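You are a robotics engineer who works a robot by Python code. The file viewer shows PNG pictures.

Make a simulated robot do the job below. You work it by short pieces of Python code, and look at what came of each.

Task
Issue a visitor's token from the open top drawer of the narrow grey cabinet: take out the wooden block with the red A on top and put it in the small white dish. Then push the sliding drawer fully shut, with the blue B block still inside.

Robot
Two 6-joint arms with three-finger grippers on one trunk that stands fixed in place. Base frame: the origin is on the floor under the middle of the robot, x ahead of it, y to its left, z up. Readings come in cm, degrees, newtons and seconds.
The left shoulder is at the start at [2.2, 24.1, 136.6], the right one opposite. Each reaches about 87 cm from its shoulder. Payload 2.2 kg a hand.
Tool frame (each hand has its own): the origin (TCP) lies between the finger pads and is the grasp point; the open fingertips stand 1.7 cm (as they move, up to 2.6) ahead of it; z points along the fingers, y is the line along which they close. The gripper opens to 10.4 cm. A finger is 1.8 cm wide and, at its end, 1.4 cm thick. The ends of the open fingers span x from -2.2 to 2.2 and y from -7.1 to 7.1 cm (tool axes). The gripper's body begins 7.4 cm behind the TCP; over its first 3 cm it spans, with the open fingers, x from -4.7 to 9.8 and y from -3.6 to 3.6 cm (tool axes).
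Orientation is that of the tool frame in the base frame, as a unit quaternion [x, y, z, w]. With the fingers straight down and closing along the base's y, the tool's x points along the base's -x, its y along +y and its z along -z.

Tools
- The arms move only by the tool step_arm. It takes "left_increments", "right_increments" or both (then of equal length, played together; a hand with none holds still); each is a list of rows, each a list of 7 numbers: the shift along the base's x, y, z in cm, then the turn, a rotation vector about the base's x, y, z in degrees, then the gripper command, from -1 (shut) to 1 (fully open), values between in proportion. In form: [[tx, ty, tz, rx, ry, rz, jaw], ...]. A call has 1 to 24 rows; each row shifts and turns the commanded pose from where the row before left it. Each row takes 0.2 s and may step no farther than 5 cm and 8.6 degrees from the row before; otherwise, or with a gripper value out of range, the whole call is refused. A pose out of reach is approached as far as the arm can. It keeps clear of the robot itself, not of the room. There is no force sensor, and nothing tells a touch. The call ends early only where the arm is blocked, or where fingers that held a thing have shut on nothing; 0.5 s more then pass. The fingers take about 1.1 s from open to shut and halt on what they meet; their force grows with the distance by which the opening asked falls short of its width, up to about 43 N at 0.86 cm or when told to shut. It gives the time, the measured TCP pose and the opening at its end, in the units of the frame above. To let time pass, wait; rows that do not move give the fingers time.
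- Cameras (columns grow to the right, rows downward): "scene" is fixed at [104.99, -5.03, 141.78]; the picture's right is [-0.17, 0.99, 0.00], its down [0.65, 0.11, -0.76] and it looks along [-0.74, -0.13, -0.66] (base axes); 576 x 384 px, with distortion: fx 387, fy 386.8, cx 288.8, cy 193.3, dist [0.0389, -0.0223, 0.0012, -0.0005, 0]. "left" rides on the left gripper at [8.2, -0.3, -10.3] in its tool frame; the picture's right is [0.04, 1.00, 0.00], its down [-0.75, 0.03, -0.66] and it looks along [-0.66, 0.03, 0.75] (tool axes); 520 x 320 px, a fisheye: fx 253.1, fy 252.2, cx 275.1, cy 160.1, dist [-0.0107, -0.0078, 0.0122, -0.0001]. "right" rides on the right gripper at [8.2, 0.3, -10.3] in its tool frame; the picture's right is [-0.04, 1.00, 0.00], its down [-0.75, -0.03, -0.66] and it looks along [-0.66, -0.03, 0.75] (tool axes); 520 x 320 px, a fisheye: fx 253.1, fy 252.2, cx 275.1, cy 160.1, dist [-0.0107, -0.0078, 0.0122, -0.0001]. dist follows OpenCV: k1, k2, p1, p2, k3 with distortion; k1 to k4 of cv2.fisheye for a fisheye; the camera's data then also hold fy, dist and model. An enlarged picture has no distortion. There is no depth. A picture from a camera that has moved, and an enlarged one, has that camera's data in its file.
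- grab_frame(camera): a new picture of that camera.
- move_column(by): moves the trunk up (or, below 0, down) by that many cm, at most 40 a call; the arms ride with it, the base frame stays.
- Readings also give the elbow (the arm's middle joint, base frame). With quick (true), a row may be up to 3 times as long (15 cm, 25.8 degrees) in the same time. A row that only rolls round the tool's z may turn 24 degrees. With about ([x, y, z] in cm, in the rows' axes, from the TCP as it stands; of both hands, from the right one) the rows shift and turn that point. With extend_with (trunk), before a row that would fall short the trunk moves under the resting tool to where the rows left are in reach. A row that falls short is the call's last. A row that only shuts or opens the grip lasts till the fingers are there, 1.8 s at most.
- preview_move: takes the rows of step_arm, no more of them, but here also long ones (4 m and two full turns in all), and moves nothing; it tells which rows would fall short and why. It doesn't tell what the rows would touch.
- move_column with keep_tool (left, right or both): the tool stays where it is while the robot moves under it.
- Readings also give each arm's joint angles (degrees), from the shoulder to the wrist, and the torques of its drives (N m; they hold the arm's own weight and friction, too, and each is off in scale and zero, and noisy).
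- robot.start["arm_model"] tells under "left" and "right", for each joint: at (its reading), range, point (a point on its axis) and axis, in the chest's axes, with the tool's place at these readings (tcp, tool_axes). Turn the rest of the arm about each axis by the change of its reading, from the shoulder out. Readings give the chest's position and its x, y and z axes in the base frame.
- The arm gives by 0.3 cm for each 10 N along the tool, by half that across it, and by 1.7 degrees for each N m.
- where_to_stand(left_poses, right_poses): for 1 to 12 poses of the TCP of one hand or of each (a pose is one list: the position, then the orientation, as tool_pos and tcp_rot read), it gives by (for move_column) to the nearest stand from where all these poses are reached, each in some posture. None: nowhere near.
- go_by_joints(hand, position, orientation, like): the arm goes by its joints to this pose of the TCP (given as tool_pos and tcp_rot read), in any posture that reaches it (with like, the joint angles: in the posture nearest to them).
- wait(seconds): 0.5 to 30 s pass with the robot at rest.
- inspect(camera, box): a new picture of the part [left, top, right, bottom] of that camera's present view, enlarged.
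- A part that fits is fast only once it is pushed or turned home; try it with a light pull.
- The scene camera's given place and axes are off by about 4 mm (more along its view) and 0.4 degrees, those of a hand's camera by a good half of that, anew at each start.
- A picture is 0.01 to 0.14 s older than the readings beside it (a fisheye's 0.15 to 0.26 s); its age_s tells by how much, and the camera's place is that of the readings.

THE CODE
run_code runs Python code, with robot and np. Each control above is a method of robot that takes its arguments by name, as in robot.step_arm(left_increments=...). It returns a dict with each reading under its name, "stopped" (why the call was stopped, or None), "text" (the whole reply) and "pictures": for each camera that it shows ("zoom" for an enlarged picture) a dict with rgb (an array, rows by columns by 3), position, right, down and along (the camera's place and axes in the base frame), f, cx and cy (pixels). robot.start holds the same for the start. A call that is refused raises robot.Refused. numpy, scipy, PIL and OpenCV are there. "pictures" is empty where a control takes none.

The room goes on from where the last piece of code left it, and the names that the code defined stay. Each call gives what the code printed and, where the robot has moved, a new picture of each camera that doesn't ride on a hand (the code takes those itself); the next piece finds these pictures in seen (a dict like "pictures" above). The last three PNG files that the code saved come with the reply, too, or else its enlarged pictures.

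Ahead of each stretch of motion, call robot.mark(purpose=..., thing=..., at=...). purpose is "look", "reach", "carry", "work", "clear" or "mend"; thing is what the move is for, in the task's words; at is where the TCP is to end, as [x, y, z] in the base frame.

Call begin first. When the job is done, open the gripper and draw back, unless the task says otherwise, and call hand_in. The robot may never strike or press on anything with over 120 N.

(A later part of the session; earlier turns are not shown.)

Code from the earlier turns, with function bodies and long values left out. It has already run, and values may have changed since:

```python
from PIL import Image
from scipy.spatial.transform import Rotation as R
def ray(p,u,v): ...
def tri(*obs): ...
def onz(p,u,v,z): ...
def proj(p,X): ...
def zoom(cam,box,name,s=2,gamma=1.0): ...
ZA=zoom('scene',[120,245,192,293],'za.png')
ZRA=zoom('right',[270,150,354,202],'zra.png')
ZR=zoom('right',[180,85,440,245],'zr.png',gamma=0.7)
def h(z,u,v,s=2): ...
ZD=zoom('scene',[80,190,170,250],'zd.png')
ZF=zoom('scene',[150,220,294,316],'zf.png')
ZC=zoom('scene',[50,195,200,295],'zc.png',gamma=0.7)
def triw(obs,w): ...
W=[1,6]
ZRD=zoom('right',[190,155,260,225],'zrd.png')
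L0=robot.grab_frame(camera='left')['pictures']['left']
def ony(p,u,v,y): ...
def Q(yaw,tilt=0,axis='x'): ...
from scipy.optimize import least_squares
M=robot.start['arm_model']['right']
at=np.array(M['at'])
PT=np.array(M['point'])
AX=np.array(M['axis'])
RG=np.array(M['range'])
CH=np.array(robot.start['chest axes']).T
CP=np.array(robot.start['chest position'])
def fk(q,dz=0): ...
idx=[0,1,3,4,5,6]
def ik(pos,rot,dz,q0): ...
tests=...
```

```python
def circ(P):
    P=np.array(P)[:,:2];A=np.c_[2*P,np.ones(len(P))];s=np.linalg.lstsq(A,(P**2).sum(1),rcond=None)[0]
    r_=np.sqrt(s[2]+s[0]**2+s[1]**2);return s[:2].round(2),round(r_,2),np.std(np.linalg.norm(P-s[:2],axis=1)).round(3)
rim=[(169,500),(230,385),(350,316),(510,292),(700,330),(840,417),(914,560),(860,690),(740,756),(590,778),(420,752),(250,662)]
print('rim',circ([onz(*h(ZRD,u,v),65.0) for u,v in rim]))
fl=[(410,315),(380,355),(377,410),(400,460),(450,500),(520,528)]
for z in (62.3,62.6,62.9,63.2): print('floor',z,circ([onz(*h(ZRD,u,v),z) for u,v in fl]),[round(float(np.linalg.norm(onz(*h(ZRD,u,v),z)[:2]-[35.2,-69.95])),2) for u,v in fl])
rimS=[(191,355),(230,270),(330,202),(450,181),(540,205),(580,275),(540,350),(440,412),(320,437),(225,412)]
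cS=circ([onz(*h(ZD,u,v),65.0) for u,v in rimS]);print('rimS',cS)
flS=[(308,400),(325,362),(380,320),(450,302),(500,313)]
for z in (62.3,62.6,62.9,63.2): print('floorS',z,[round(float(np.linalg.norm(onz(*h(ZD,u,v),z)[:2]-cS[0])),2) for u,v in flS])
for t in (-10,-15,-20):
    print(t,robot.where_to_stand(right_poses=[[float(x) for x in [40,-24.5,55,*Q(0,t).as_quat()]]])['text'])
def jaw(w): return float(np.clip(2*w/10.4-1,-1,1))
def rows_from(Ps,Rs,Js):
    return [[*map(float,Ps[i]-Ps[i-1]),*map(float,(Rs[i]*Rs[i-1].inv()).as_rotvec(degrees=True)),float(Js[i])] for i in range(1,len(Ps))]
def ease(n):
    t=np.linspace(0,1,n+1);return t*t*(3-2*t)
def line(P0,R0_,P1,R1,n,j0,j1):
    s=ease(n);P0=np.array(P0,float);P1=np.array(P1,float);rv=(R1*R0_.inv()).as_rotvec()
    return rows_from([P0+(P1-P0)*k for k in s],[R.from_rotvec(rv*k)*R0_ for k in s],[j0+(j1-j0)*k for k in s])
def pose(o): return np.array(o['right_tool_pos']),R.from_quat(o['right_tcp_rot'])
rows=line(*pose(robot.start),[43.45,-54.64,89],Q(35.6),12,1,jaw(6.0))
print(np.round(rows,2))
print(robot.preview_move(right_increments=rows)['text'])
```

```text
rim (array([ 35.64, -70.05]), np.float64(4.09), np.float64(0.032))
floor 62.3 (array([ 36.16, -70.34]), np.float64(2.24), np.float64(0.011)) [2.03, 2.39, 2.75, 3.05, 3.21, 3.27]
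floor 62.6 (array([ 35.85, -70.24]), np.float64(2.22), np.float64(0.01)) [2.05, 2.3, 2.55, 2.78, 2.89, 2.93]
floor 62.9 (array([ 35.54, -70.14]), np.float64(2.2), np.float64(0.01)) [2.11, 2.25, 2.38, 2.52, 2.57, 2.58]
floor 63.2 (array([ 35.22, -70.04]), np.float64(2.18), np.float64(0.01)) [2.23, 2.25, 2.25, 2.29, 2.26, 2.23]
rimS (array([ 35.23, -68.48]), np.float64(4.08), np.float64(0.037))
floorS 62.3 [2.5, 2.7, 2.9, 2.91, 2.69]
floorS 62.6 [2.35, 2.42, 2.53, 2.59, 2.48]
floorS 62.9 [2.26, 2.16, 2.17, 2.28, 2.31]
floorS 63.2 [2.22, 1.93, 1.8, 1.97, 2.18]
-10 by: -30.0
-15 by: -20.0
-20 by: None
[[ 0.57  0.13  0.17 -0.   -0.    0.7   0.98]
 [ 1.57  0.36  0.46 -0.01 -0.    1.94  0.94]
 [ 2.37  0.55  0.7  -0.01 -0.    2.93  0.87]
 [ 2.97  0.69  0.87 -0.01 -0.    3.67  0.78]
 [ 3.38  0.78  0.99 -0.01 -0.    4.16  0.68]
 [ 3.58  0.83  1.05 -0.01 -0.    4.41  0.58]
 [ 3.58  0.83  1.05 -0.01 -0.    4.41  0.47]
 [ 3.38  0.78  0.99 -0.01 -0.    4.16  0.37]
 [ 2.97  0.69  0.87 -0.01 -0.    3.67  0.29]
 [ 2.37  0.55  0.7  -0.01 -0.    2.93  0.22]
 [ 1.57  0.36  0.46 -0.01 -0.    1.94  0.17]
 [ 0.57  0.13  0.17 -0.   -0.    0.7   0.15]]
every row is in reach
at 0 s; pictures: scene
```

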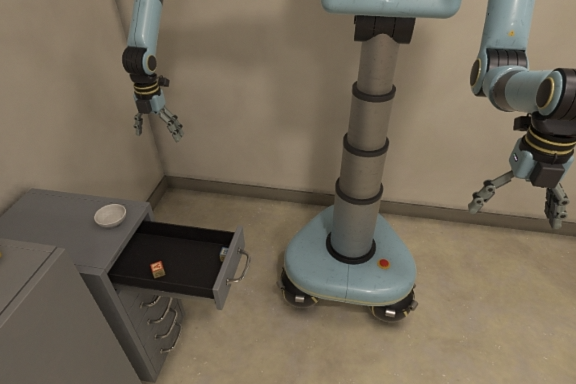

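```python
robot.mark(purpose='reach',thing='wooden block with the red A',at=[43.45,-54.64,55.5])
o=robot.step_arm(right_increments=rows);print(o['text'])
if o['stopped'] is None:
    o=robot.move_column(by=-26);print(o['text'])
R1=robot.grab_frame(camera='right')['pictures']['right']
Image.fromarray(R1['rgb']).resize((1040,640),Image.LANCZOS).save('r.png')
u,v=proj(R1,[43.45,-54.64,53.5])[0];print(u,v)
ZR1=zoom('right',[int(u-50),max(0,int(v-50)),int(u+50),int(v+50)],'zr1.png')
ZS1=zoom('scene',[80,180,230,290],'zs1.png')
```

```text
time: 3.0
left_tool_pos: [50.12, 24.06, 95.89]
left_tcp_rot: [0.0, 1.0, 0.0, 0.0]
left_width: 10.41
left_joint angles: [26.3, -0.1, 0.0, 88.3, -0.1, -114.1, 0.0]
left_joint torques: [16.52, -1.07, 1.84, 7.42, 0.14, -0.11, 0.09]
left_elbow: [20.04, 24.17, 106.8]
right_tool_pos: [43.51, -54.75, 89.23]
right_tcp_rot: [-0.307, 0.952, 0.002, -0.002]
right_width: 6.05
right_joint angles: [17.7, 39.5, 0.0, 69.6, 37.5, -91.5, -48.5]
right_joint torques: [12.82, 11.7, -0.22, 6.13, 0.2, 0.03, 0.05]
right_elbow: [12.89, -46.13, 112.21]
right joints allow a turn about the tool's z of: [220.0, -120.0]
trunk travel left (down, up): [-55.8, 18.4]
chest position: [0.29, -0.01, 136.57]
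chest axes: [[1.0, 0.0, -0.0092], [0.0, 1.0, 0.0001], [0.0092, -0.0001, 1.0]]
time: 6.8
left_tool_pos: [49.06, 24.08, 66.73]
left_tcp_rot: [0.0, 0.999, -0.001, -0.033]
left_width: 10.41
left_joint angles: [27.0, 0.0, 0.0, 91.3, 0.1, -115.2, 0.0]
left_joint torques: [14.3, -0.66, 1.38, 7.36, 0.06, -0.16, 0.06]
left_elbow: [19.75, 23.88, 79.36]
right_tool_pos: [43.54, -54.7, 63.06]
right_tcp_rot: [-0.305, 0.952, 0.001, -0.001]
right_width: 6.05
right_joint angles: [17.3, 43.2, 0.0, 76.4, 42.4, -90.6, -44.9]
right_joint torques: [12.52, 11.5, -0.17, 5.22, -0.02, -0.05, 0.01]
right_elbow: [12.74, -47.74, 86.08]
trunk travel left (down, up): [-29.8, 44.4]
chest position: [3.21, -0.11, 110.67]
chest axes: [[0.9928, 0.0, -0.1201], [0.0, 1.0, 0.0002], [0.1201, -0.0002, 0.9928]]
the left hand was carried 1.1 cm aside
276.8794911611657 77.37200193631996
zr1.png (520, 520, 3) 1123.3 255.2 668.1 [ 0.5475  0.3625 -0.7542]
zs1.png (384, 576, 3) 1355.9 752.6 46.5 [-0.744  -0.1293 -0.6555]
at 7 s; pictures: scene, r.png, zr1.png, zs1.png
```

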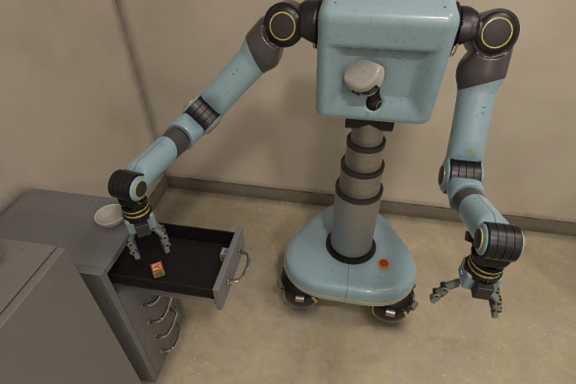

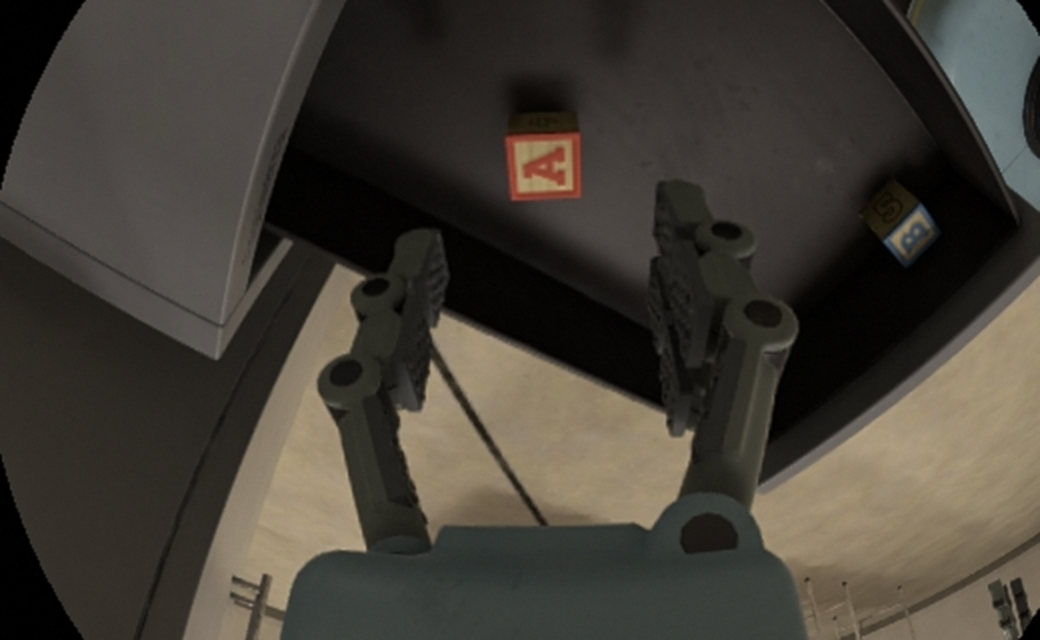

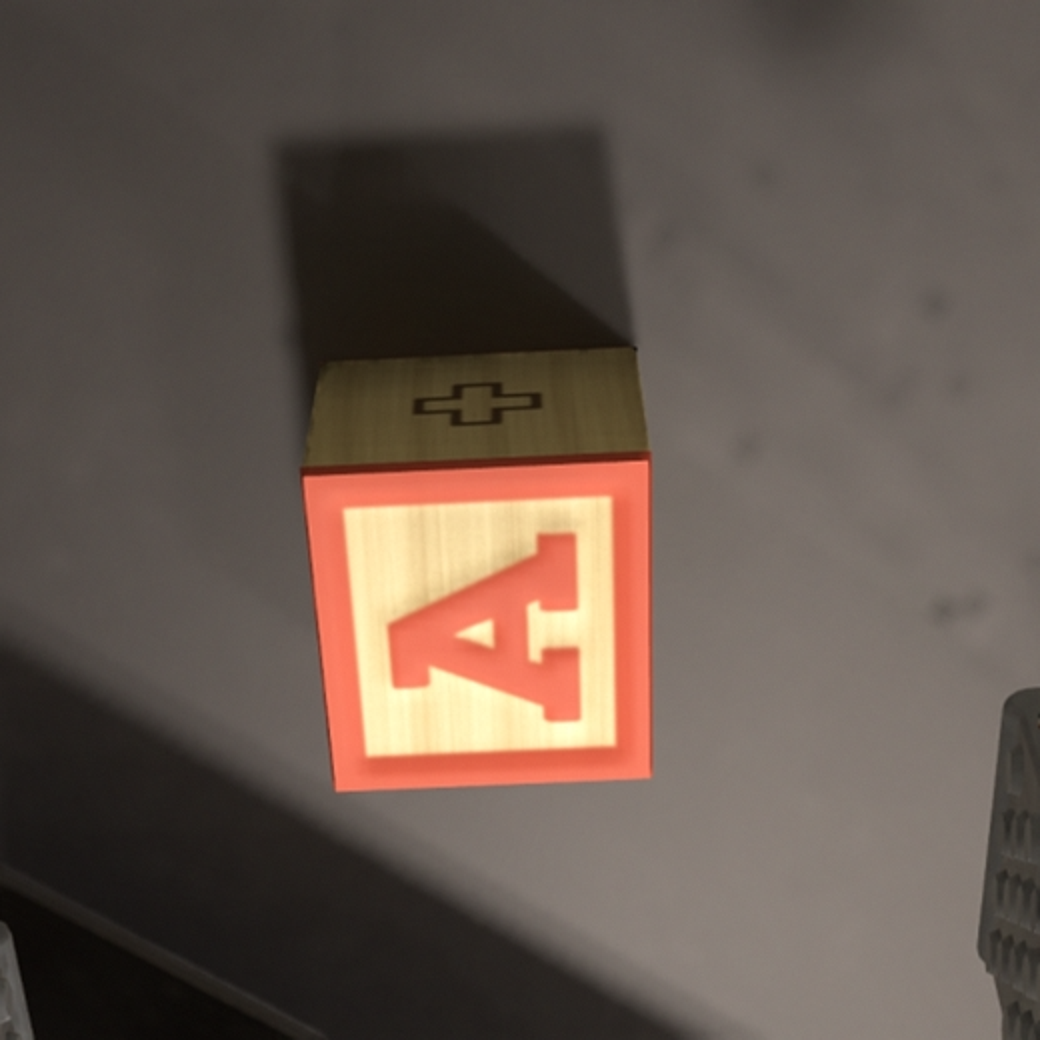

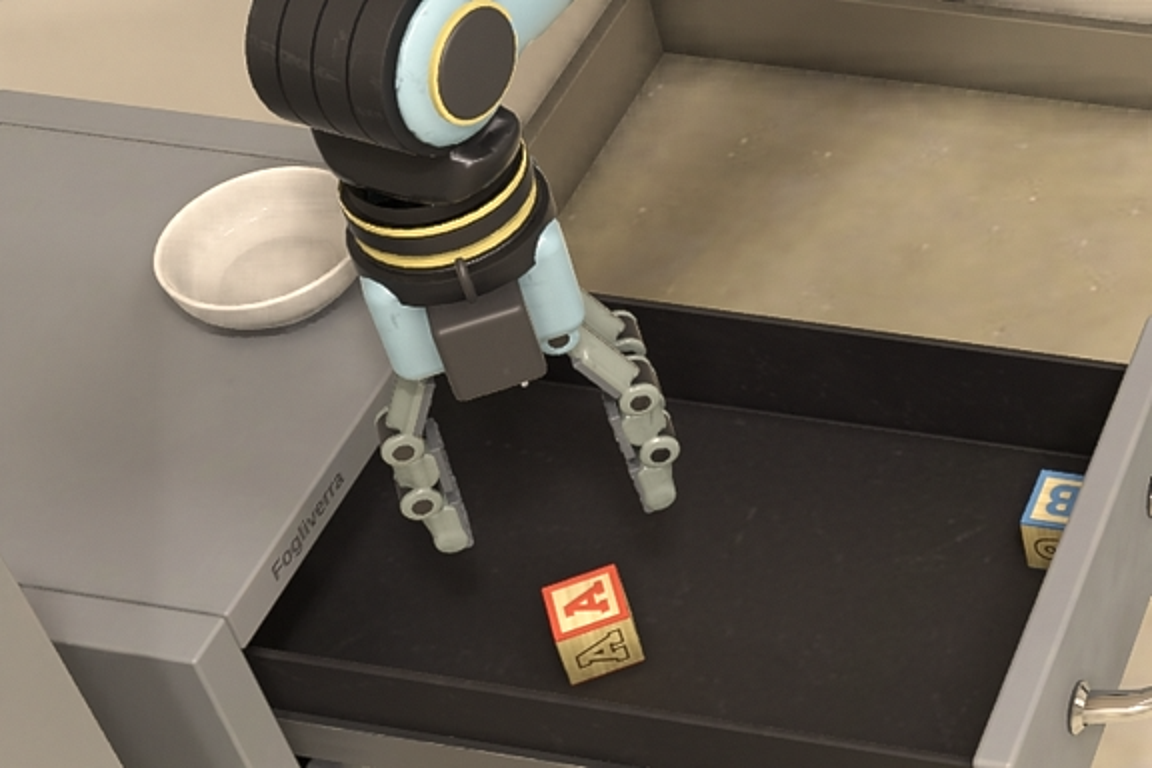

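```python
cs=[]
for s_,r_,n_ in [((486,313),(390,541),(303,476)),((651,257),(534,463),(650,461)),((688,378),(627,560),(652,778)),((518,436),(484,634),(336,792))]:
    a=triw([h(ZA,*s_),h(ZRA,*r_),h(ZR1,*n_)],[1,6,12]);b=tri(h(ZRA,*r_),h(ZR1,*n_));print(a,b);cs.append(a[0])
cs=np.array(cs);print(cs.mean(0))
for z in (54.2,54.5):
    c=np.array([onz(*h(ZR1,*n_),z) for n_ in [(303,476),(650,461),(652,778),(336,792)]])
    print(z,c.mean(0),[round(np.linalg.norm(c[i]-c[(i+1)%4]),2) for i in range(4)],[round(np.degrees(np.arctan2(*(c[(i+1)%4]-c[i])[[1,0]])),1) for i in range(4)])
P,Rt=pose(o)
# fingertips in the tool frame
def tool(X): return Rt.inv().apply(np.array(X)-P).round(2)
def ontool(p,u,v,ax,val):
    o_,d=ray(p,u,v);o_=Rt.inv().apply(o_-P);d=Rt.inv().apply(d);return (o_+d*(val-o_[ax])/d[ax]).round(2)
ZR2=zoom('right',[170,70,400,230],'zr2.png',gamma=0.6)
print('single tip',tool(tri(h(ZS1,455,550),h(R1,425,235))[0]),tri(h(ZS1,455,550),h(R1,425,235))[1])
print('B',onz(*h(R1,911,235),54.5))
```

```text
(array([ 43.44, -56.8 ,  54.36]), [1.42, 0.04, 0.11]) (array([ 43.57, -56.84,  54.2 ]), [0.02, 0.02])
(array([ 41.78, -54.4 ,  54.23]), [1.41, 0.05, 0.09]) (array([ 41.87, -54.44,  54.14]), [0.0, 0.0])
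(array([ 44.16, -52.67,  54.22]), [1.39, 0.04, 0.1]) (array([ 44.24, -52.7 ,  54.16]), [0.02, 0.02])
(array([ 45.82, -55.08,  54.36]), [1.39, 0.02, 0.11]) (array([ 45.95, -55.11,  54.23]), [0.03, 0.03])
[ 43.8    -54.7375  54.2925]
54.2 [ 43.9   -54.795  54.2  ] [np.float64(2.94), np.float64(2.93), np.float64(2.96), np.float64(2.94)] [np.float64(125.7), np.float64(36.0), np.float64(-53.9), np.float64(-144.3)]
54.5 [ 43.79  -54.865  54.5  ] [np.float64(2.9), np.float64(2.88), np.float64(2.91), np.float64(2.9)] [np.float64(125.9), np.float64(36.1), np.float64(-53.8), np.float64(-144.1)]
zr2.png (520, 520, 3) 503.4 233.6 284.8 [ 0.5475  0.3625 -0.7542]
single tip [ 0.01 -3.37  3.43] [0.75, 0.75]
B [ 35.28 -37.77  54.5 ]
at 7 s; pictures: zr2.png
```

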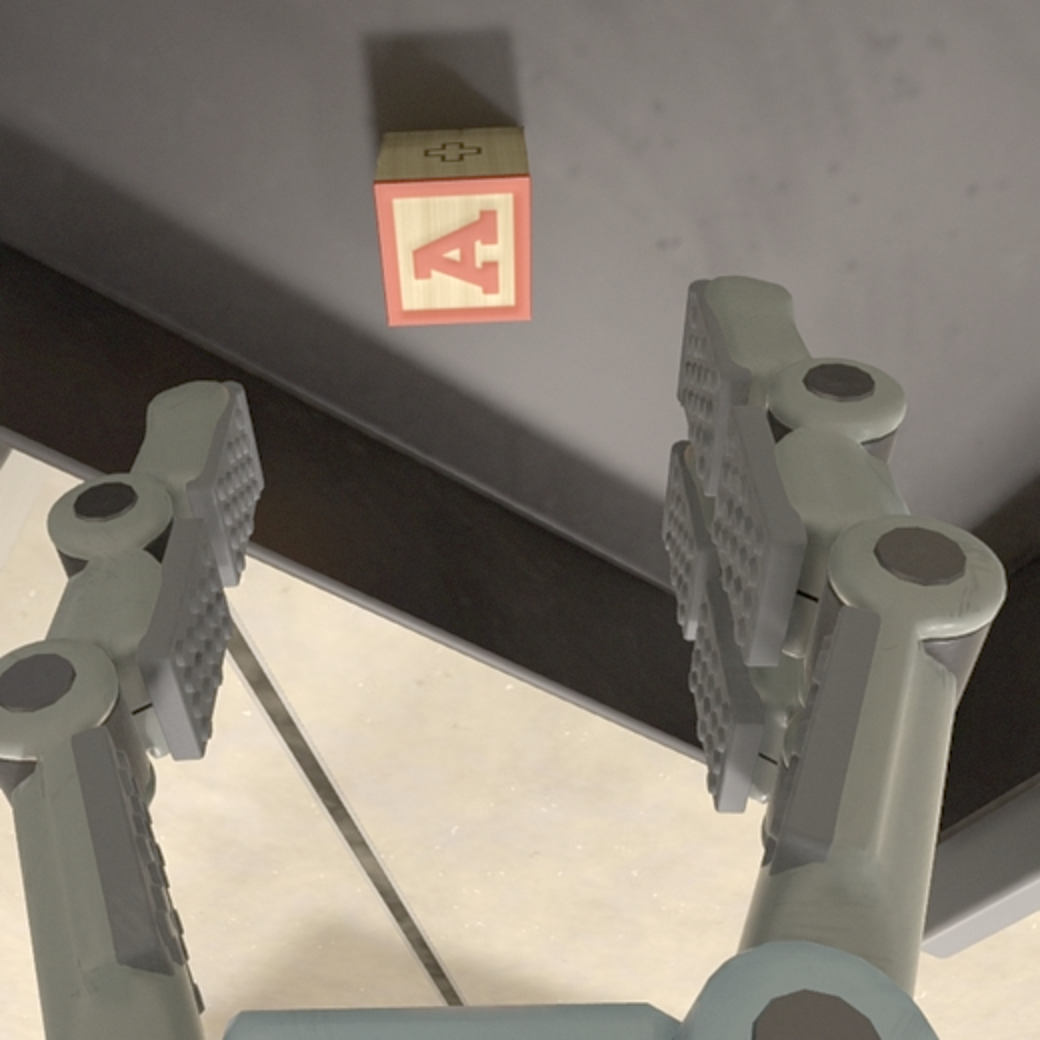

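```python
for uv in [(243,387),(264,485)]: print(ontool(*h(ZR2,*uv),1,-3.02),ontool(*h(ZR2,*uv),2,2.4))
for uv in [(688,285),(677,398),(672,446),(662,520)]: print(ontool(*h(ZR2,*uv),1,3.02),ontool(*h(ZR2,*uv),2,2.4))
print(tool([43.88,-54.79,54.2]))
```

```text
[ 1.32 -3.02  1.37] [ 0.72 -3.31  2.4 ]
[-0.3  -3.02  1.38] [-1.04 -3.3   2.4 ]
[1.96 3.02 2.6 ] [2.05 2.98 2.4 ]
[0.24 3.02 2.48] [0.29 3.   2.4 ]
[-0.59  3.02  2.45] [-0.55  3.01  2.4 ]
[-2.11  3.02  2.57] [-1.98  2.98  2.4 ]
[-0.24 -0.29  8.86]
at 7 s; pictures: none, as the robot has not moved
```

```python
G=np.array([43.76,-54.73,55.25])
robot.mark(purpose='reach',thing='wooden block with the red A',at=G.tolist())
rows=line(*pose(o),G,Q(35.9),6,jaw(6.0),jaw(5.0))+[[0,0,0,0,0,0,jaw(2.3)]]
o=robot.step_arm(right_increments=rows);print(o['text'])
R2=robot.grab_frame(camera='right')['pictures']['right']
Image.fromarray(R2['rgb']).resize((1040,640),Image.LANCZOS).save('r.png')
ZR3=zoom('right',[205,65,345,205],'zr3.png',gamma=0.7)
ZS2=zoom('scene',[110,230,200,290],'zs2.png')
```

```text
time: 9.0
left_tool_pos: [49.05, 23.99, 66.76]
left_tcp_rot: [0.0, 0.999, -0.001, -0.033]
left_width: 10.41
left_joint angles: [27.0, 0.0, 0.0, 91.2, 0.1, -115.1, 0.0]
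left_joint torques: [14.85, -1.13, 1.6, 7.23, 0.11, -0.23, 0.07]
left_elbow: [19.75, 23.88, 79.36]
right_tool_pos: [43.87, -54.66, 55.21]
right_tcp_rot: [-0.31, 0.951, -0.002, -0.002]
right_width: 3.06
right_joint angles: [20.6, 35.9, 0.0, 62.0, 35.0, -80.8, -52.4]
right_joint torques: [12.5, 10.83, -0.3, 6.23, 0.06, -0.07, -0.02]
right_elbow: [14.7, -44.09, 84.05]
right joints allow a turn about the tool's z of: [220.0, -120.0]
trunk travel left (down, up): [-29.8, 44.4]
chest position: [3.2, -0.11, 110.66]
chest axes: [[0.9928, 0.0, -0.12], [0.0, 1.0, 0.0002], [0.12, -0.0002, 0.9928]]
zr3.png (520, 520, 3) 868.1 260.2 356.7 [ 0.5435  0.3631 -0.7568]
zs2.png (384, 576, 3) 2479.8 1139.1 -232.7 [-0.744  -0.1293 -0.6555]
at 9 s; pictures: scene, r.png, zr3.png, zs2.png
```

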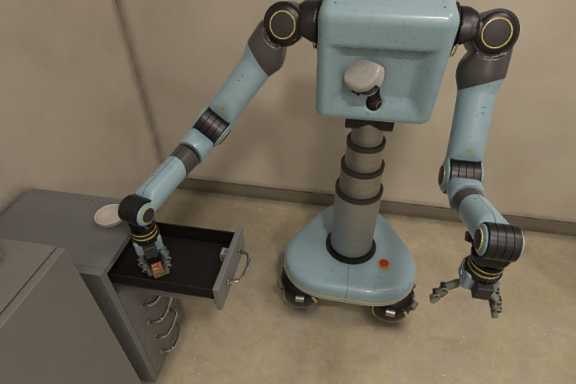

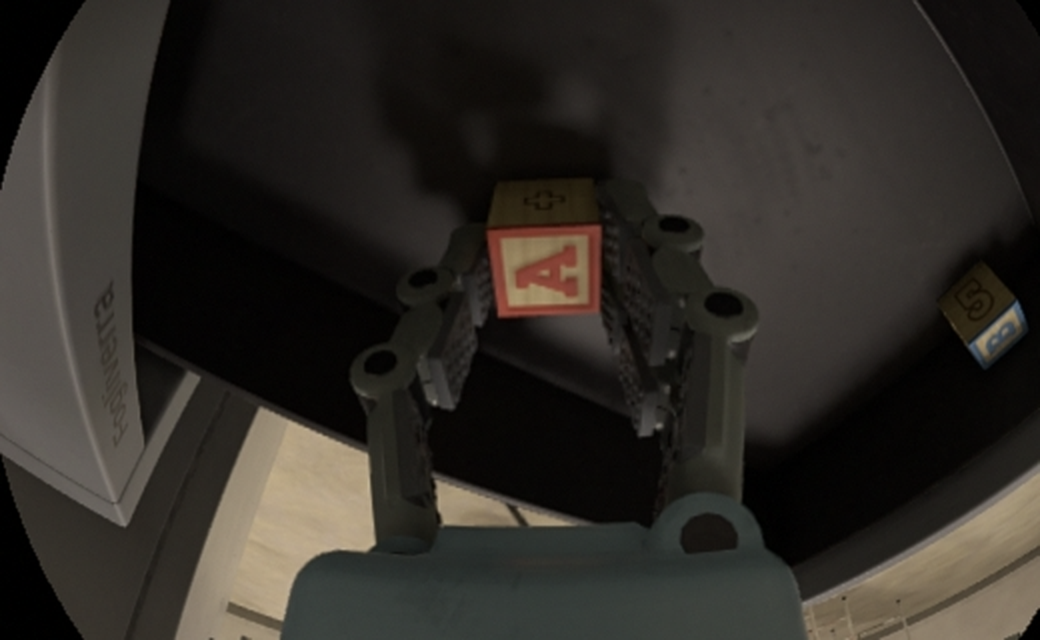

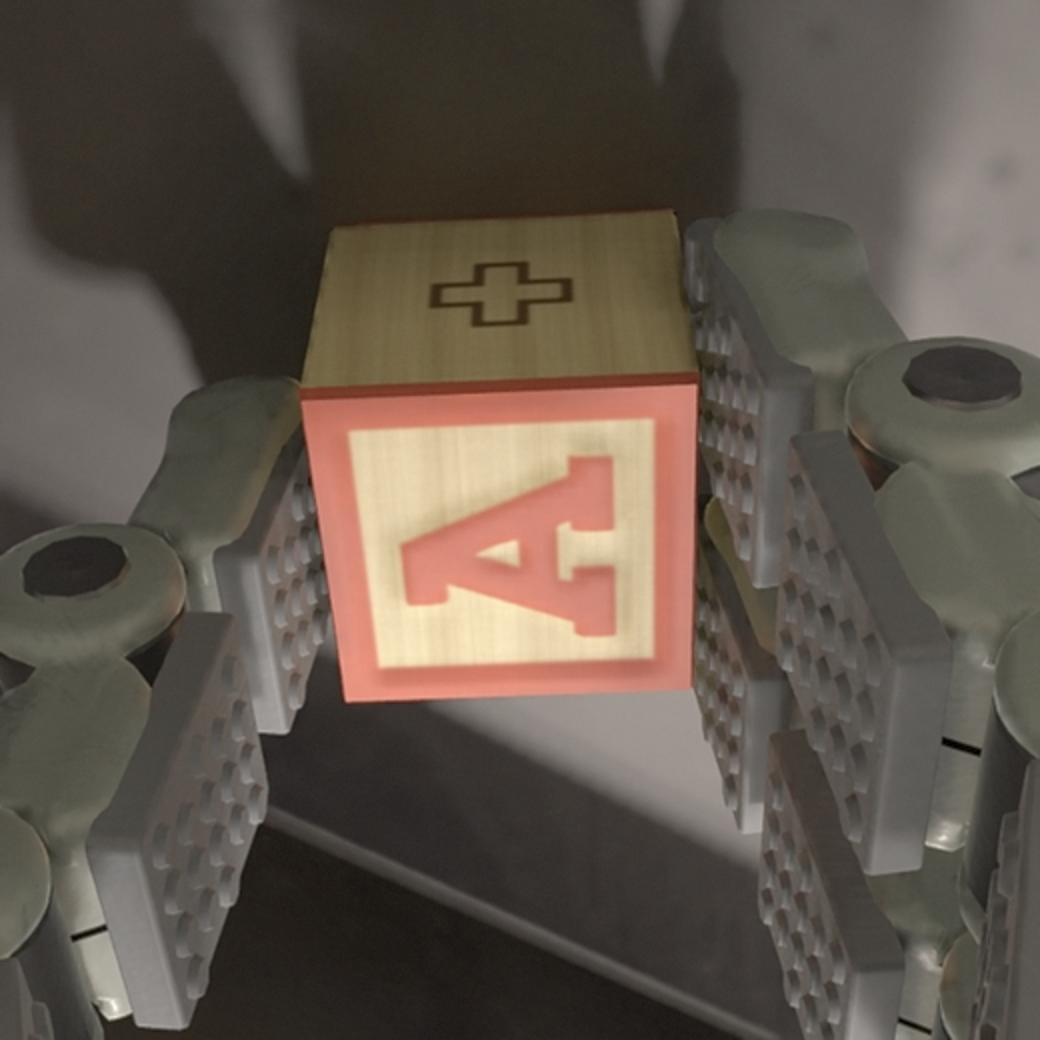

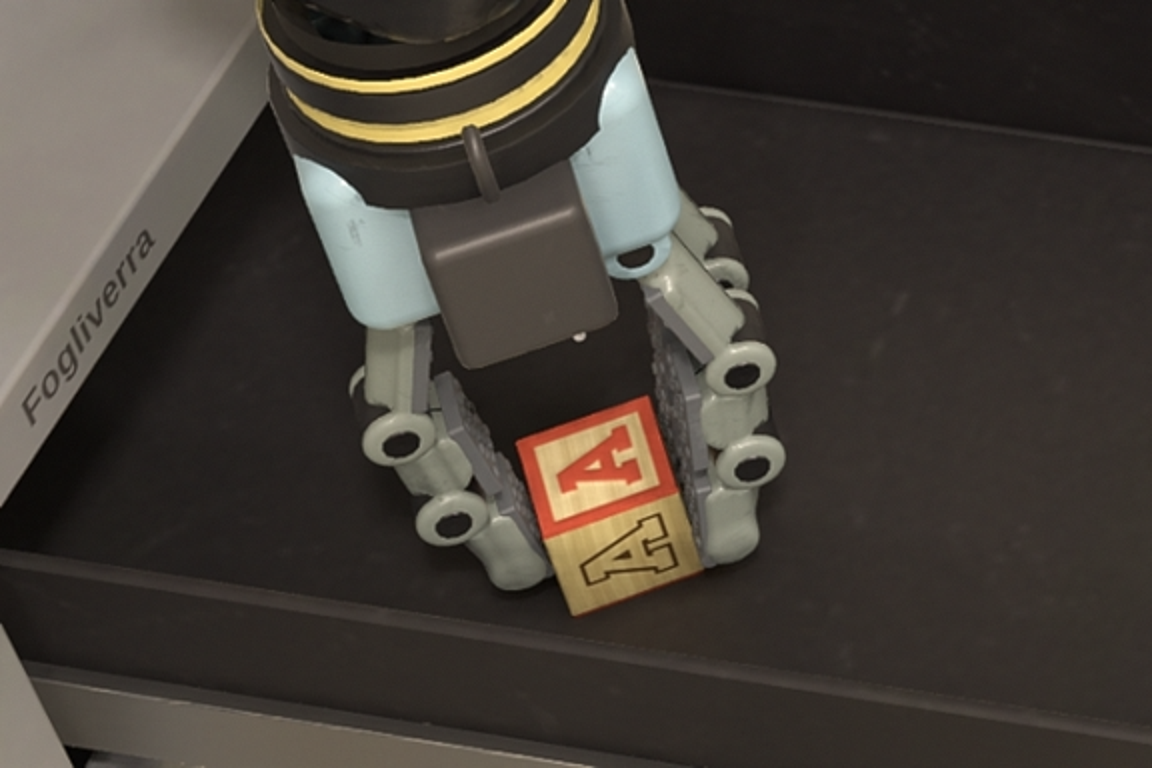

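```python
from scipy.interpolate import BSpline
def bez(ctrl,n,s=None):
    ctrl=np.array(ctrl,float);k=min(3,len(ctrl)-1)
    kn=np.r_[[0]*k,np.linspace(0,1,len(ctrl)-k+1),[1]*k]
    c=BSpline(kn,ctrl,k)(np.linspace(0,1,600))
    L=np.r_[0,np.cumsum(np.linalg.norm(np.diff(c,axis=0),axis=1))]
    s=ease(n) if s is None else s
    return np.stack([np.interp(s*L[-1],L,c[:,i]) for i in range(3)],1)
P,Rt=pose(o)
print('block top in tool',np.mean([ontool(*h(ZR3,*uv),2,1.0) for uv in [(301,400),(698,385),(692,687),(345,702)]],0),[ontool(*h(ZR3,*uv),2,1.0) for uv in [(301,400),(698,385),(692,687),(345,702)]])
Ps=bez([P,P+[0,0,7],[43.5,-55.2,71],[39.5,-63,72.5],[35.8,-70.05,71]],12)
print(Ps.round(1))
rows=rows_from(Ps,[Rt]*len(Ps),[jaw(2.3)]*len(Ps))
pv=robot.preview_move(right_increments=rows)['text'];print(pv)
if pv.startswith('every'):
    robot.mark(purpose='carry',thing='wooden block with the red A, to the small white dish',at=[35.8,-70.05,66.7])
    o=robot.step_arm(right_increments=rows);print(o['text'])
    R3=robot.grab_frame(camera='right')['pictures']['right']
    Image.fromarray(R3['rgb']).resize((1040,640),Image.LANCZOS).save('r.png')
    ZR4=zoom('right',[190,10,360,180],'zr4.png')
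    ZS3=zoom('scene',[65,175,155,235],'zs3.png')
```

```text
block top in tool [ 0.1525 -0.155   1.    ] [array([ 1.62, -1.64,  1.  ]), array([1.63, 1.31, 1.  ]), array([-1.3 ,  1.34,  1.  ]), array([-1.34, -1.63,  1.  ])]
[[ 43.9 -54.7  55.2]
 [ 43.9 -54.7  55.8]
 [ 43.9 -54.7  57.4]
 [ 43.8 -54.7  59.9]
 [ 43.7 -54.9  63. ]
 [ 43.3 -55.6  66.4]
 [ 42.4 -57.3  69.5]
 [ 41.  -60.2  71.3]
 [ 39.4 -63.2  71.8]
 [ 37.9 -65.9  71.7]
 [ 36.8 -68.1  71.4]
 [ 36.1 -69.5  71.1]
 [ 35.8 -70.   71. ]]
every row is in reach
time: 11.9
left_tool_pos: [49.04, 23.98, 66.76]
left_tcp_rot: [0.0, 0.999, -0.001, -0.033]
left_width: 10.41
left_joint angles: [27.0, 0.0, 0.0, 91.2, 0.1, -115.1, 0.0]
left_joint torques: [15.1, -1.46, 2.01, 7.47, -0.04, -0.19, 0.04]
left_elbow: [19.75, 23.88, 79.36]
right_tool_pos: [35.68, -70.18, 71.05]
right_tcp_rot: [-0.31, 0.951, -0.002, -0.002]
right_width: 3.06
right_joint angles: [4.7, 69.7, 0.0, 68.0, 71.6, -80.5, -57.0]
right_joint torques: [8.36, 18.43, -0.07, 2.44, 0.05, -0.02, 0.09]
right_elbow: [7.73, -56.36, 98.38]
right joints allow a turn about the tool's z of: [230.0, -110.0]
trunk travel left (down, up): [-29.8, 44.4]
chest position: [3.18, -0.11, 110.66]
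chest axes: [[0.9928, 0.0, -0.1199], [0.0, 1.0, 0.0002], [0.1199, -0.0002, 0.9928]]
zr4.png (520, 520, 3) 644.9 260.1 463.8 [ 0.5435  0.362  -0.7573]
zs3.png (384, 576, 3) 2489.8 1427.8 117.4 [-0.744  -0.1293 -0.6555]
at 12 s; pictures: scene, r.png, zr4.png, zs3.png
```

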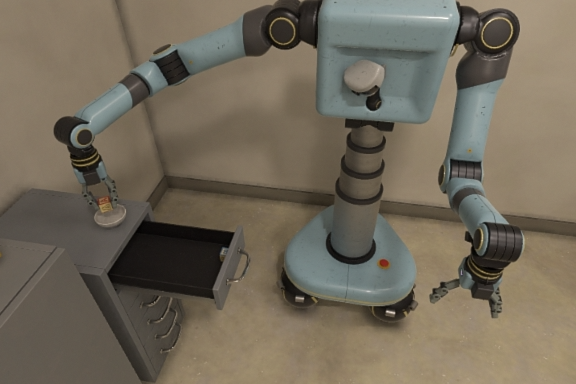

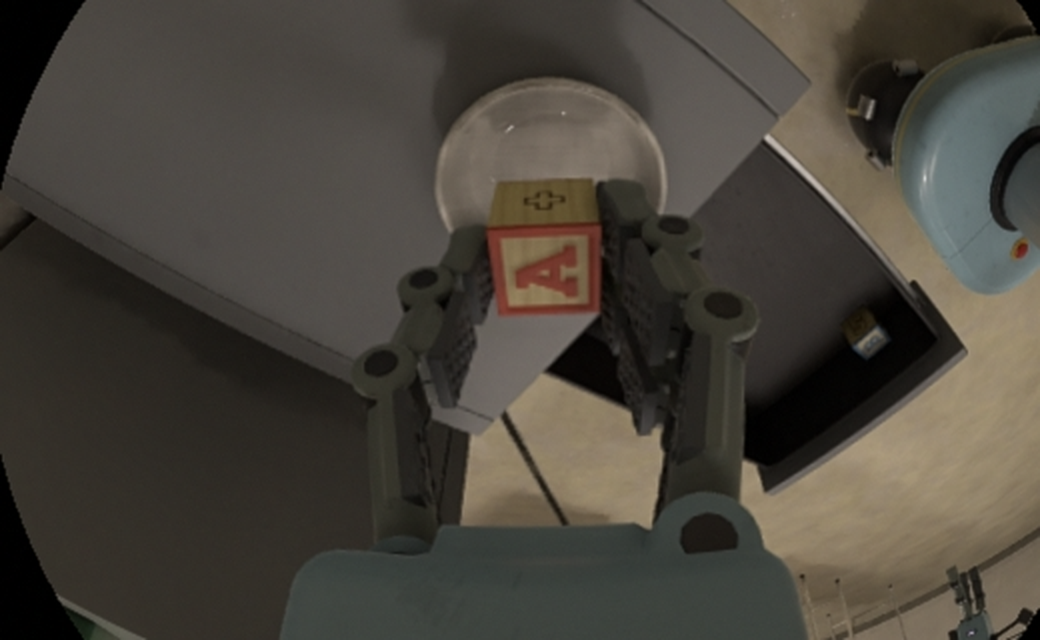

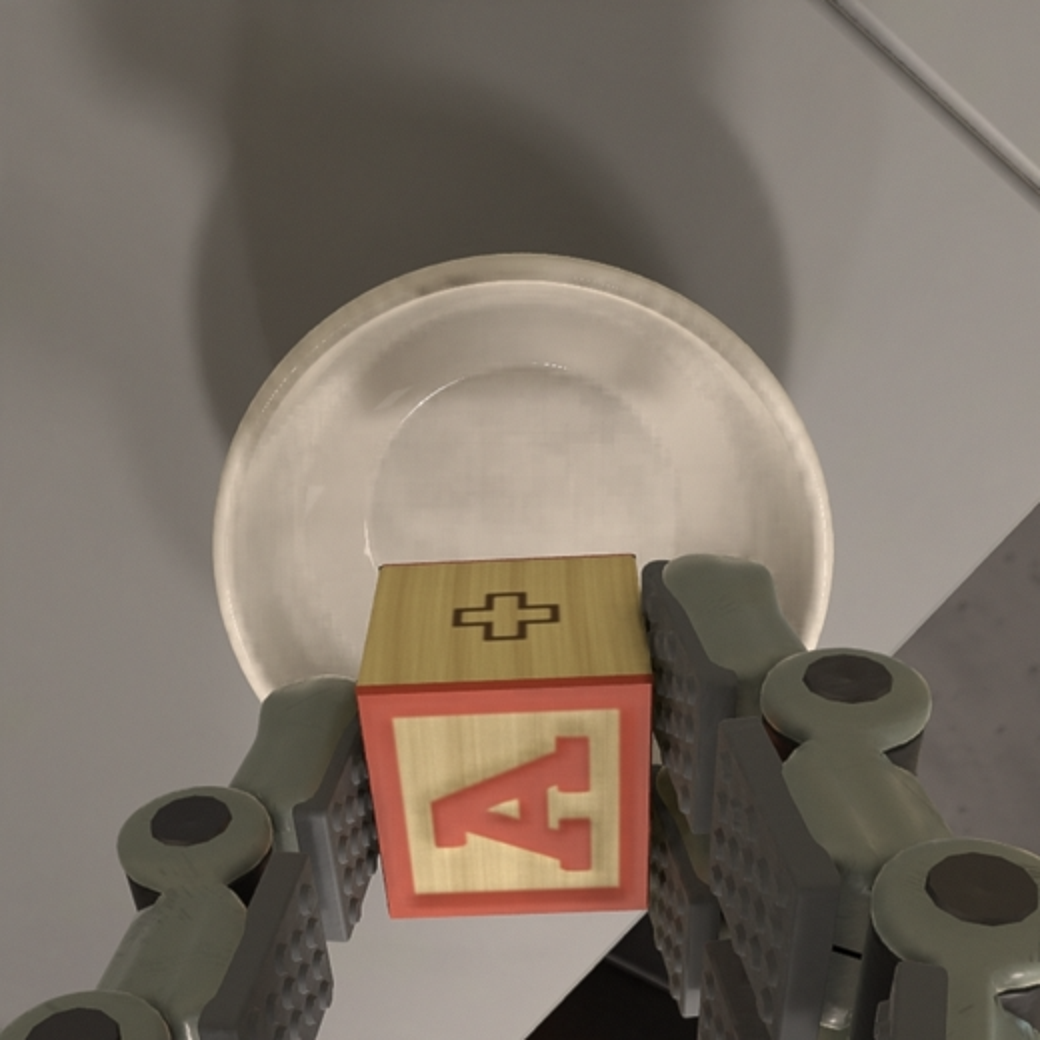

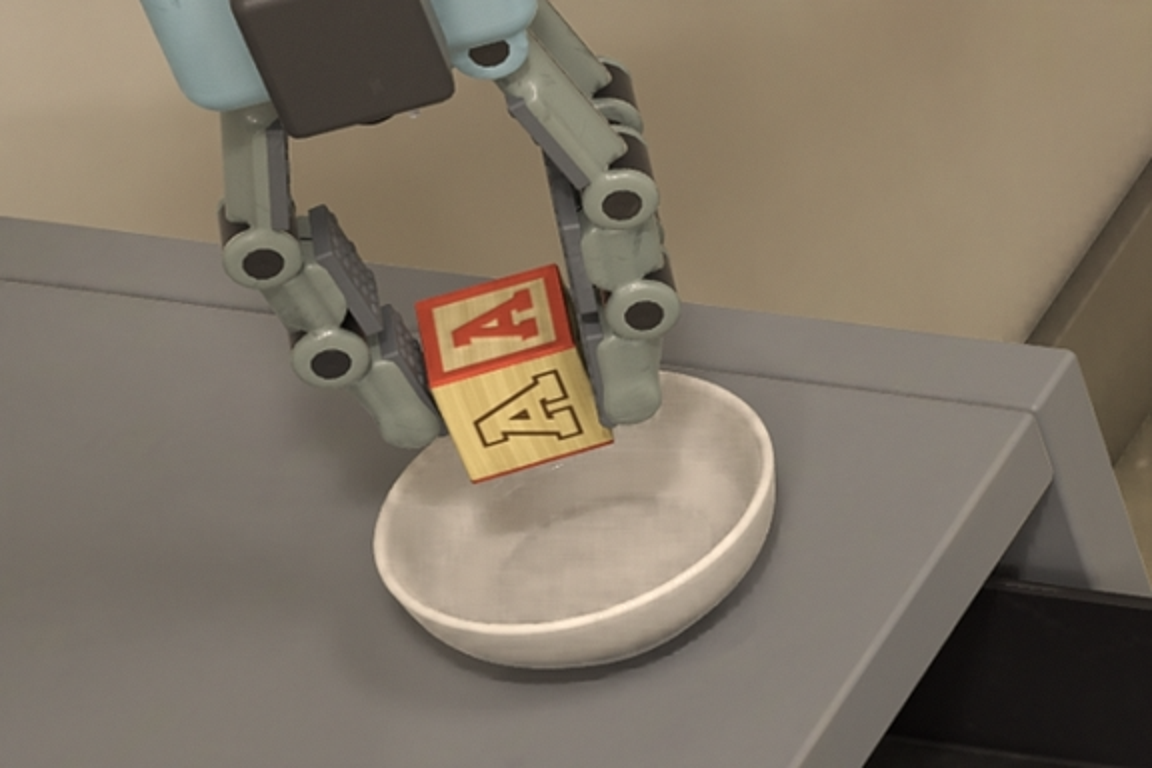

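```python
P,Rt=pose(o)
rim4=[(262,690),(228,610),(221,540),(240,455),(292,368),(400,289),(520,264),(640,285),(740,352),(802,445),(825,540),(815,625)]
fl4=[(370,555),(370,490),(392,435),(425,398),(475,372),(530,366),(590,378),(640,415),(668,460)]
for z in (64.4,64.7,65.0): print(z,circ([onz(*h(ZR4,u,v),z) for u,v in rim4]),circ([onz(*h(ZRD,u,v),z) for u,v in rim]))
for z in (62.1,62.4,62.7): print(z,circ([onz(*h(ZR4,u,v),z) for u,v in fl4]),circ([onz(*h(ZRD,u,v),z) for u,v in fl]))
print('block bottom edge',[ontool(*h(ZR4,*uv),0,1.62) for uv in [(380,564),(635,554)]])
print('cab corner',tri(h(ZR,311,399),h(R3,810,83)), tri(h(ZR,344,769),h(R1,217,359),h(R3,478,434),h(R2,125,526)))
print('front corner',tri(h(ZR,993,388),h(R3,967,352)), tri(h(R1,760,493),h(R3,770,494)), onz(*h(R3,770,494),58.9))
```

```text
64.4 (array([ 35.88, -70.13]), np.float64(4.22), np.float64(0.014)) (array([ 36.31, -70.26]), np.float64(4.18), np.float64(0.032))
64.7 (array([ 35.75, -70.21]), np.float64(4.14), np.float64(0.015)) (array([ 35.98, -70.16]), np.float64(4.13), np.float64(0.033))
65.0 (array([ 35.63, -70.3 ]), np.float64(4.07), np.float64(0.013)) (array([ 35.64, -70.05]), np.float64(4.09), np.float64(0.032))
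62.1 (array([ 35.94, -70.09]), np.float64(2.43), np.float64(0.013)) (array([ 36.37, -70.4 ]), np.float64(2.26), np.float64(0.011))
62.4 (array([ 35.83, -70.17]), np.float64(2.39), np.float64(0.017)) (array([ 36.06, -70.31]), np.float64(2.23), np.float64(0.011))
62.7 (array([ 35.72, -70.24]), np.float64(2.36), np.float64(0.014)) (array([ 35.75, -70.21]), np.float64(2.21), np.float64(0.012))
block bottom edge [array([ 1.62, -1.65,  3.75]), array([1.62, 1.29, 3.78])]
cab corner (array([ 26.26, -63.6 ,  61.66]), [0.13, 0.13]) (array([ 54.25, -63.6 ,  61.6 ]), [0.2, 0.03, 0.18, 0.09])
front corner (array([ 28.61, -33.5 ,  59.07]), [0.15, 0.15]) (array([ 48.98, -38.61,  61.74]), [0.15, 0.15]) [ 51.68 -33.72  58.9 ]
at 12 s; pictures: none, as the robot has not moved
```

```python
D=np.array([35.82,-70.13,66.55])
robot.mark(purpose='carry',thing='wooden block with the red A, into the small white dish',at=D.tolist())
rows=line(*pose(o),D,Q(36),5,jaw(2.3),jaw(2.3))
o=robot.step_arm(right_increments=rows);print(o['text'])
ZR5=zoom('right',[190,10,360,180],'zr5.png')
ZS4=zoom('scene',[65,175,155,235],'zs4.png')
```

```text
time: 13.3
left_tool_pos: [49.04, 23.99, 66.76]
left_tcp_rot: [0.0, 0.999, -0.001, -0.033]
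left_width: 10.41
left_joint angles: [27.0, 0.0, 0.0, 91.2, 0.1, -115.1, 0.0]
left_joint torques: [15.47, -1.09, 1.53, 7.18, 0.15, -0.15, 0.04]
left_elbow: [19.75, 23.88, 79.36]
right_tool_pos: [35.71, -70.12, 66.56]
right_tcp_rot: [-0.307, 0.952, -0.001, 0.002]
right_width: 3.06
right_joint angles: [8.5, 62.9, 0.0, 62.8, 64.9, -79.0, -60.2]
right_joint torques: [8.51, 17.98, -0.17, 2.98, 0.17, 0.03, 0.06]
right_elbow: [8.64, -54.85, 94.59]
right joints allow a turn about the tool's z of: [230.0, -110.0]
trunk travel left (down, up): [-29.8, 44.4]
chest position: [3.19, -0.11, 110.66]
chest axes: [[0.9928, 0.0, -0.1199], [0.0, 1.0, 0.0002], [0.1199, -0.0002, 0.9928]]
zr5.png (520, 520, 3) 644.9 260.1 463.8 [ 0.5537  0.359  -0.7514]
zs4.png (384, 576, 3) 2489.8 1427.8 117.4 [-0.744  -0.1293 -0.6555]
at 13 s; pictures: scene, zr5.png, zs4.png
```

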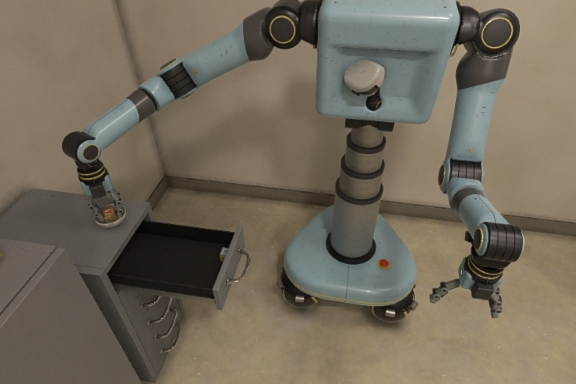

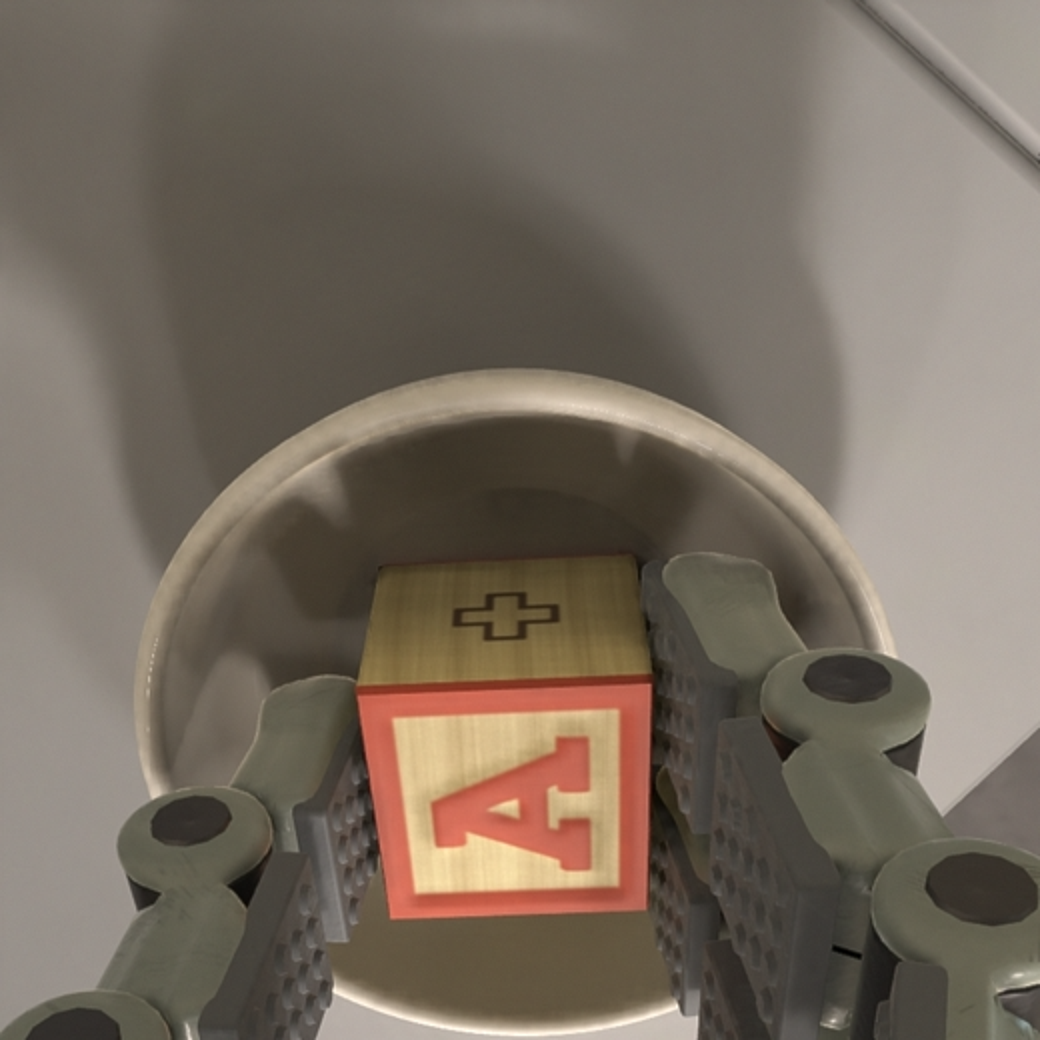

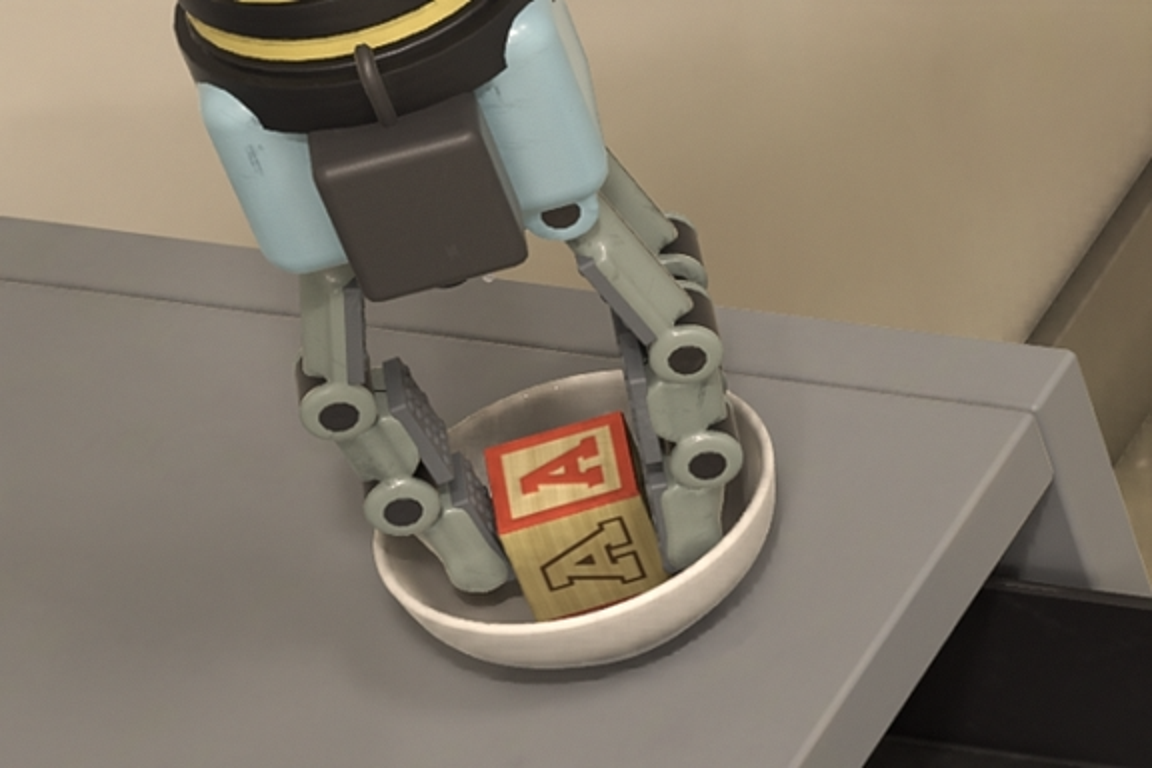

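```python
P,Rt=pose(o)
rim5=[(152,780),(148,690),(185,585),(270,487),(380,422),(520,396),(660,420),(780,497),(860,590),(885,645),(400,1005),(520,1028),(640,1012)]
for z in (64.4,64.7,65.0): print(z,circ([onz(*h(ZR5,u,v),z) for u,v in rim5]))
for z in (62.3,62.6,62.9): print(z,[round(float(np.linalg.norm(onz(*h(ZR5,u,v),z)[:2]-[35.75,-70.22])),2) for u,v in [(510,488),(430,503),(600,502)]])
U=np.array([35.8,-70.1,71.0])
rel=[[0,0,0,0,0,0,jaw(4.1)]]+line(P,Rt,U,Q(36),4,jaw(4.1),jaw(4.1))
PP=np.array([40.1,-24.4,54.8]);RP=Q(0,-15)
def to_handle(P0,R0_):
    n=20;s=ease(n)
    Ps=bez([P0,[37,-58,71.5],[39.5,-38,69.5],[40.1,-24.8,66],PP],n)
    rv=(RP*R0_.inv()).as_rotvec()
    Rs=[R.from_rotvec(rv*min(1,k/0.85))*R0_ for k in s]
    Js=[jaw(4.1) if k<0.15 else -1 for k in s]
    return Ps,rows_from(Ps,Rs,Js)
Ps,rw=to_handle(U,Q(36));print(Ps.round(1))
print(robot.preview_move(right_increments=[[*map(float,U-P),0,0,0,jaw(4.1)]]+rw+[[0,-16,0,0,0,0,-1],[0,-17,0,0,0,0,-1]])['text'])
```

```text
64.4 (array([ 36.11, -69.99]), np.float64(4.22), np.float64(0.042))
64.7 (array([ 35.94, -70.1 ]), np.float64(4.12), np.float64(0.039))
65.0 (array([ 35.76, -70.21]), np.float64(4.02), np.float64(0.038))
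62.3 [2.07, 2.16, 2.11]
62.6 [2.19, 2.26, 2.22]
62.9 [2.31, 2.37, 2.32]
[[ 35.8 -70.1  71. ]
 [ 35.8 -69.7  71. ]
 [ 36.  -68.6  71.1]
 [ 36.1 -66.8  71.1]
 [ 36.4 -64.5  71.1]
 [ 36.7 -61.7  71.1]
 [ 37.  -58.4  71. ]
 [ 37.4 -54.9  70.9]
 [ 37.8 -51.1  70.6]
 [ 38.3 -47.2  70.2]
 [ 38.7 -43.2  69.7]
 [ 39.1 -39.2  69. ]
 [ 39.4 -35.3  68.3]
 [ 39.7 -31.7  67.1]
 [ 39.9 -28.7  65.3]
 [ 40.  -26.5  62.9]
 [ 40.1 -25.3  60.3]
 [ 40.1 -24.7  58.1]
 [ 40.1 -24.5  56.3]
 [ 40.1 -24.4  55.2]
 [ 40.1 -24.4  54.8]]
every row is in reach
at 13 s; pictures: scene
```

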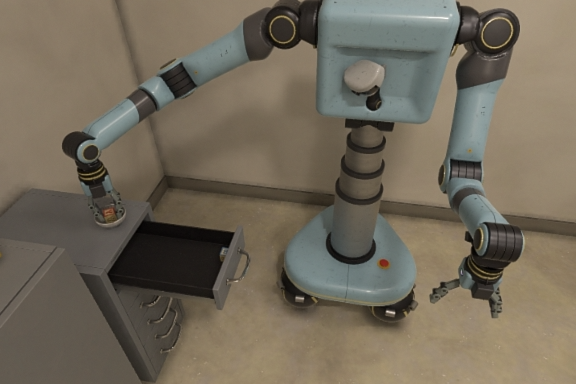

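```python
robot.mark(purpose='clear',thing='wooden block with the red A, in the dish',at=U.tolist())
o=robot.step_arm(right_increments=rel);print(o['text'])
ZR6=zoom('right',[190,10,360,180],'zr6.png')
ZS5=zoom('scene',[65,175,155,235],'zs5.png')
ZS6=zoom('scene',[95,270,266,384],'zs6.png')
```

```text
time: 15.0
left_tool_pos: [49.05, 23.98, 66.75]
left_tcp_rot: [0.0, 0.999, -0.001, -0.033]
left_width: 10.41
left_joint angles: [27.0, 0.0, 0.0, 91.2, 0.1, -115.1, 0.0]
left_joint torques: [14.98, -1.13, 1.79, 7.54, 0.01, -0.25, 0.0]
left_elbow: [19.75, 23.88, 79.36]
right_tool_pos: [35.97, -70.13, 70.91]
right_tcp_rot: [-0.311, 0.95, 0.002, -0.001]
right_width: 4.06
right_joint angles: [5.8, 69.0, 0.0, 67.6, 70.9, -81.4, -57.3]
right_joint torques: [8.88, 17.34, 0.03, 1.94, -0.04, -0.11, -0.05]
right_elbow: [7.65, -56.18, 98.15]
right joints allow a turn about the tool's z of: [230.0, -110.0]
trunk travel left (down, up): [-29.8, 44.4]
chest position: [3.2, -0.12, 110.66]
chest axes: [[0.9928, 0.0001, -0.1201], [0.0, 1.0, 0.0003], [0.1201, -0.0003, 0.9928]]
zr6.png (520, 520, 3) 644.9 260.1 463.8 [ 0.5427  0.3667 -0.7556]
zs5.png (384, 576, 3) 2489.8 1427.8 117.4 [-0.744  -0.1293 -0.6555]
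zs6.png (384, 576, 3) 1313.7 651.7 -257.4 [-0.744  -0.1293 -0.6555]
at 15 s; pictures: scene, zr6.png, zs5.png, zs6.png
```

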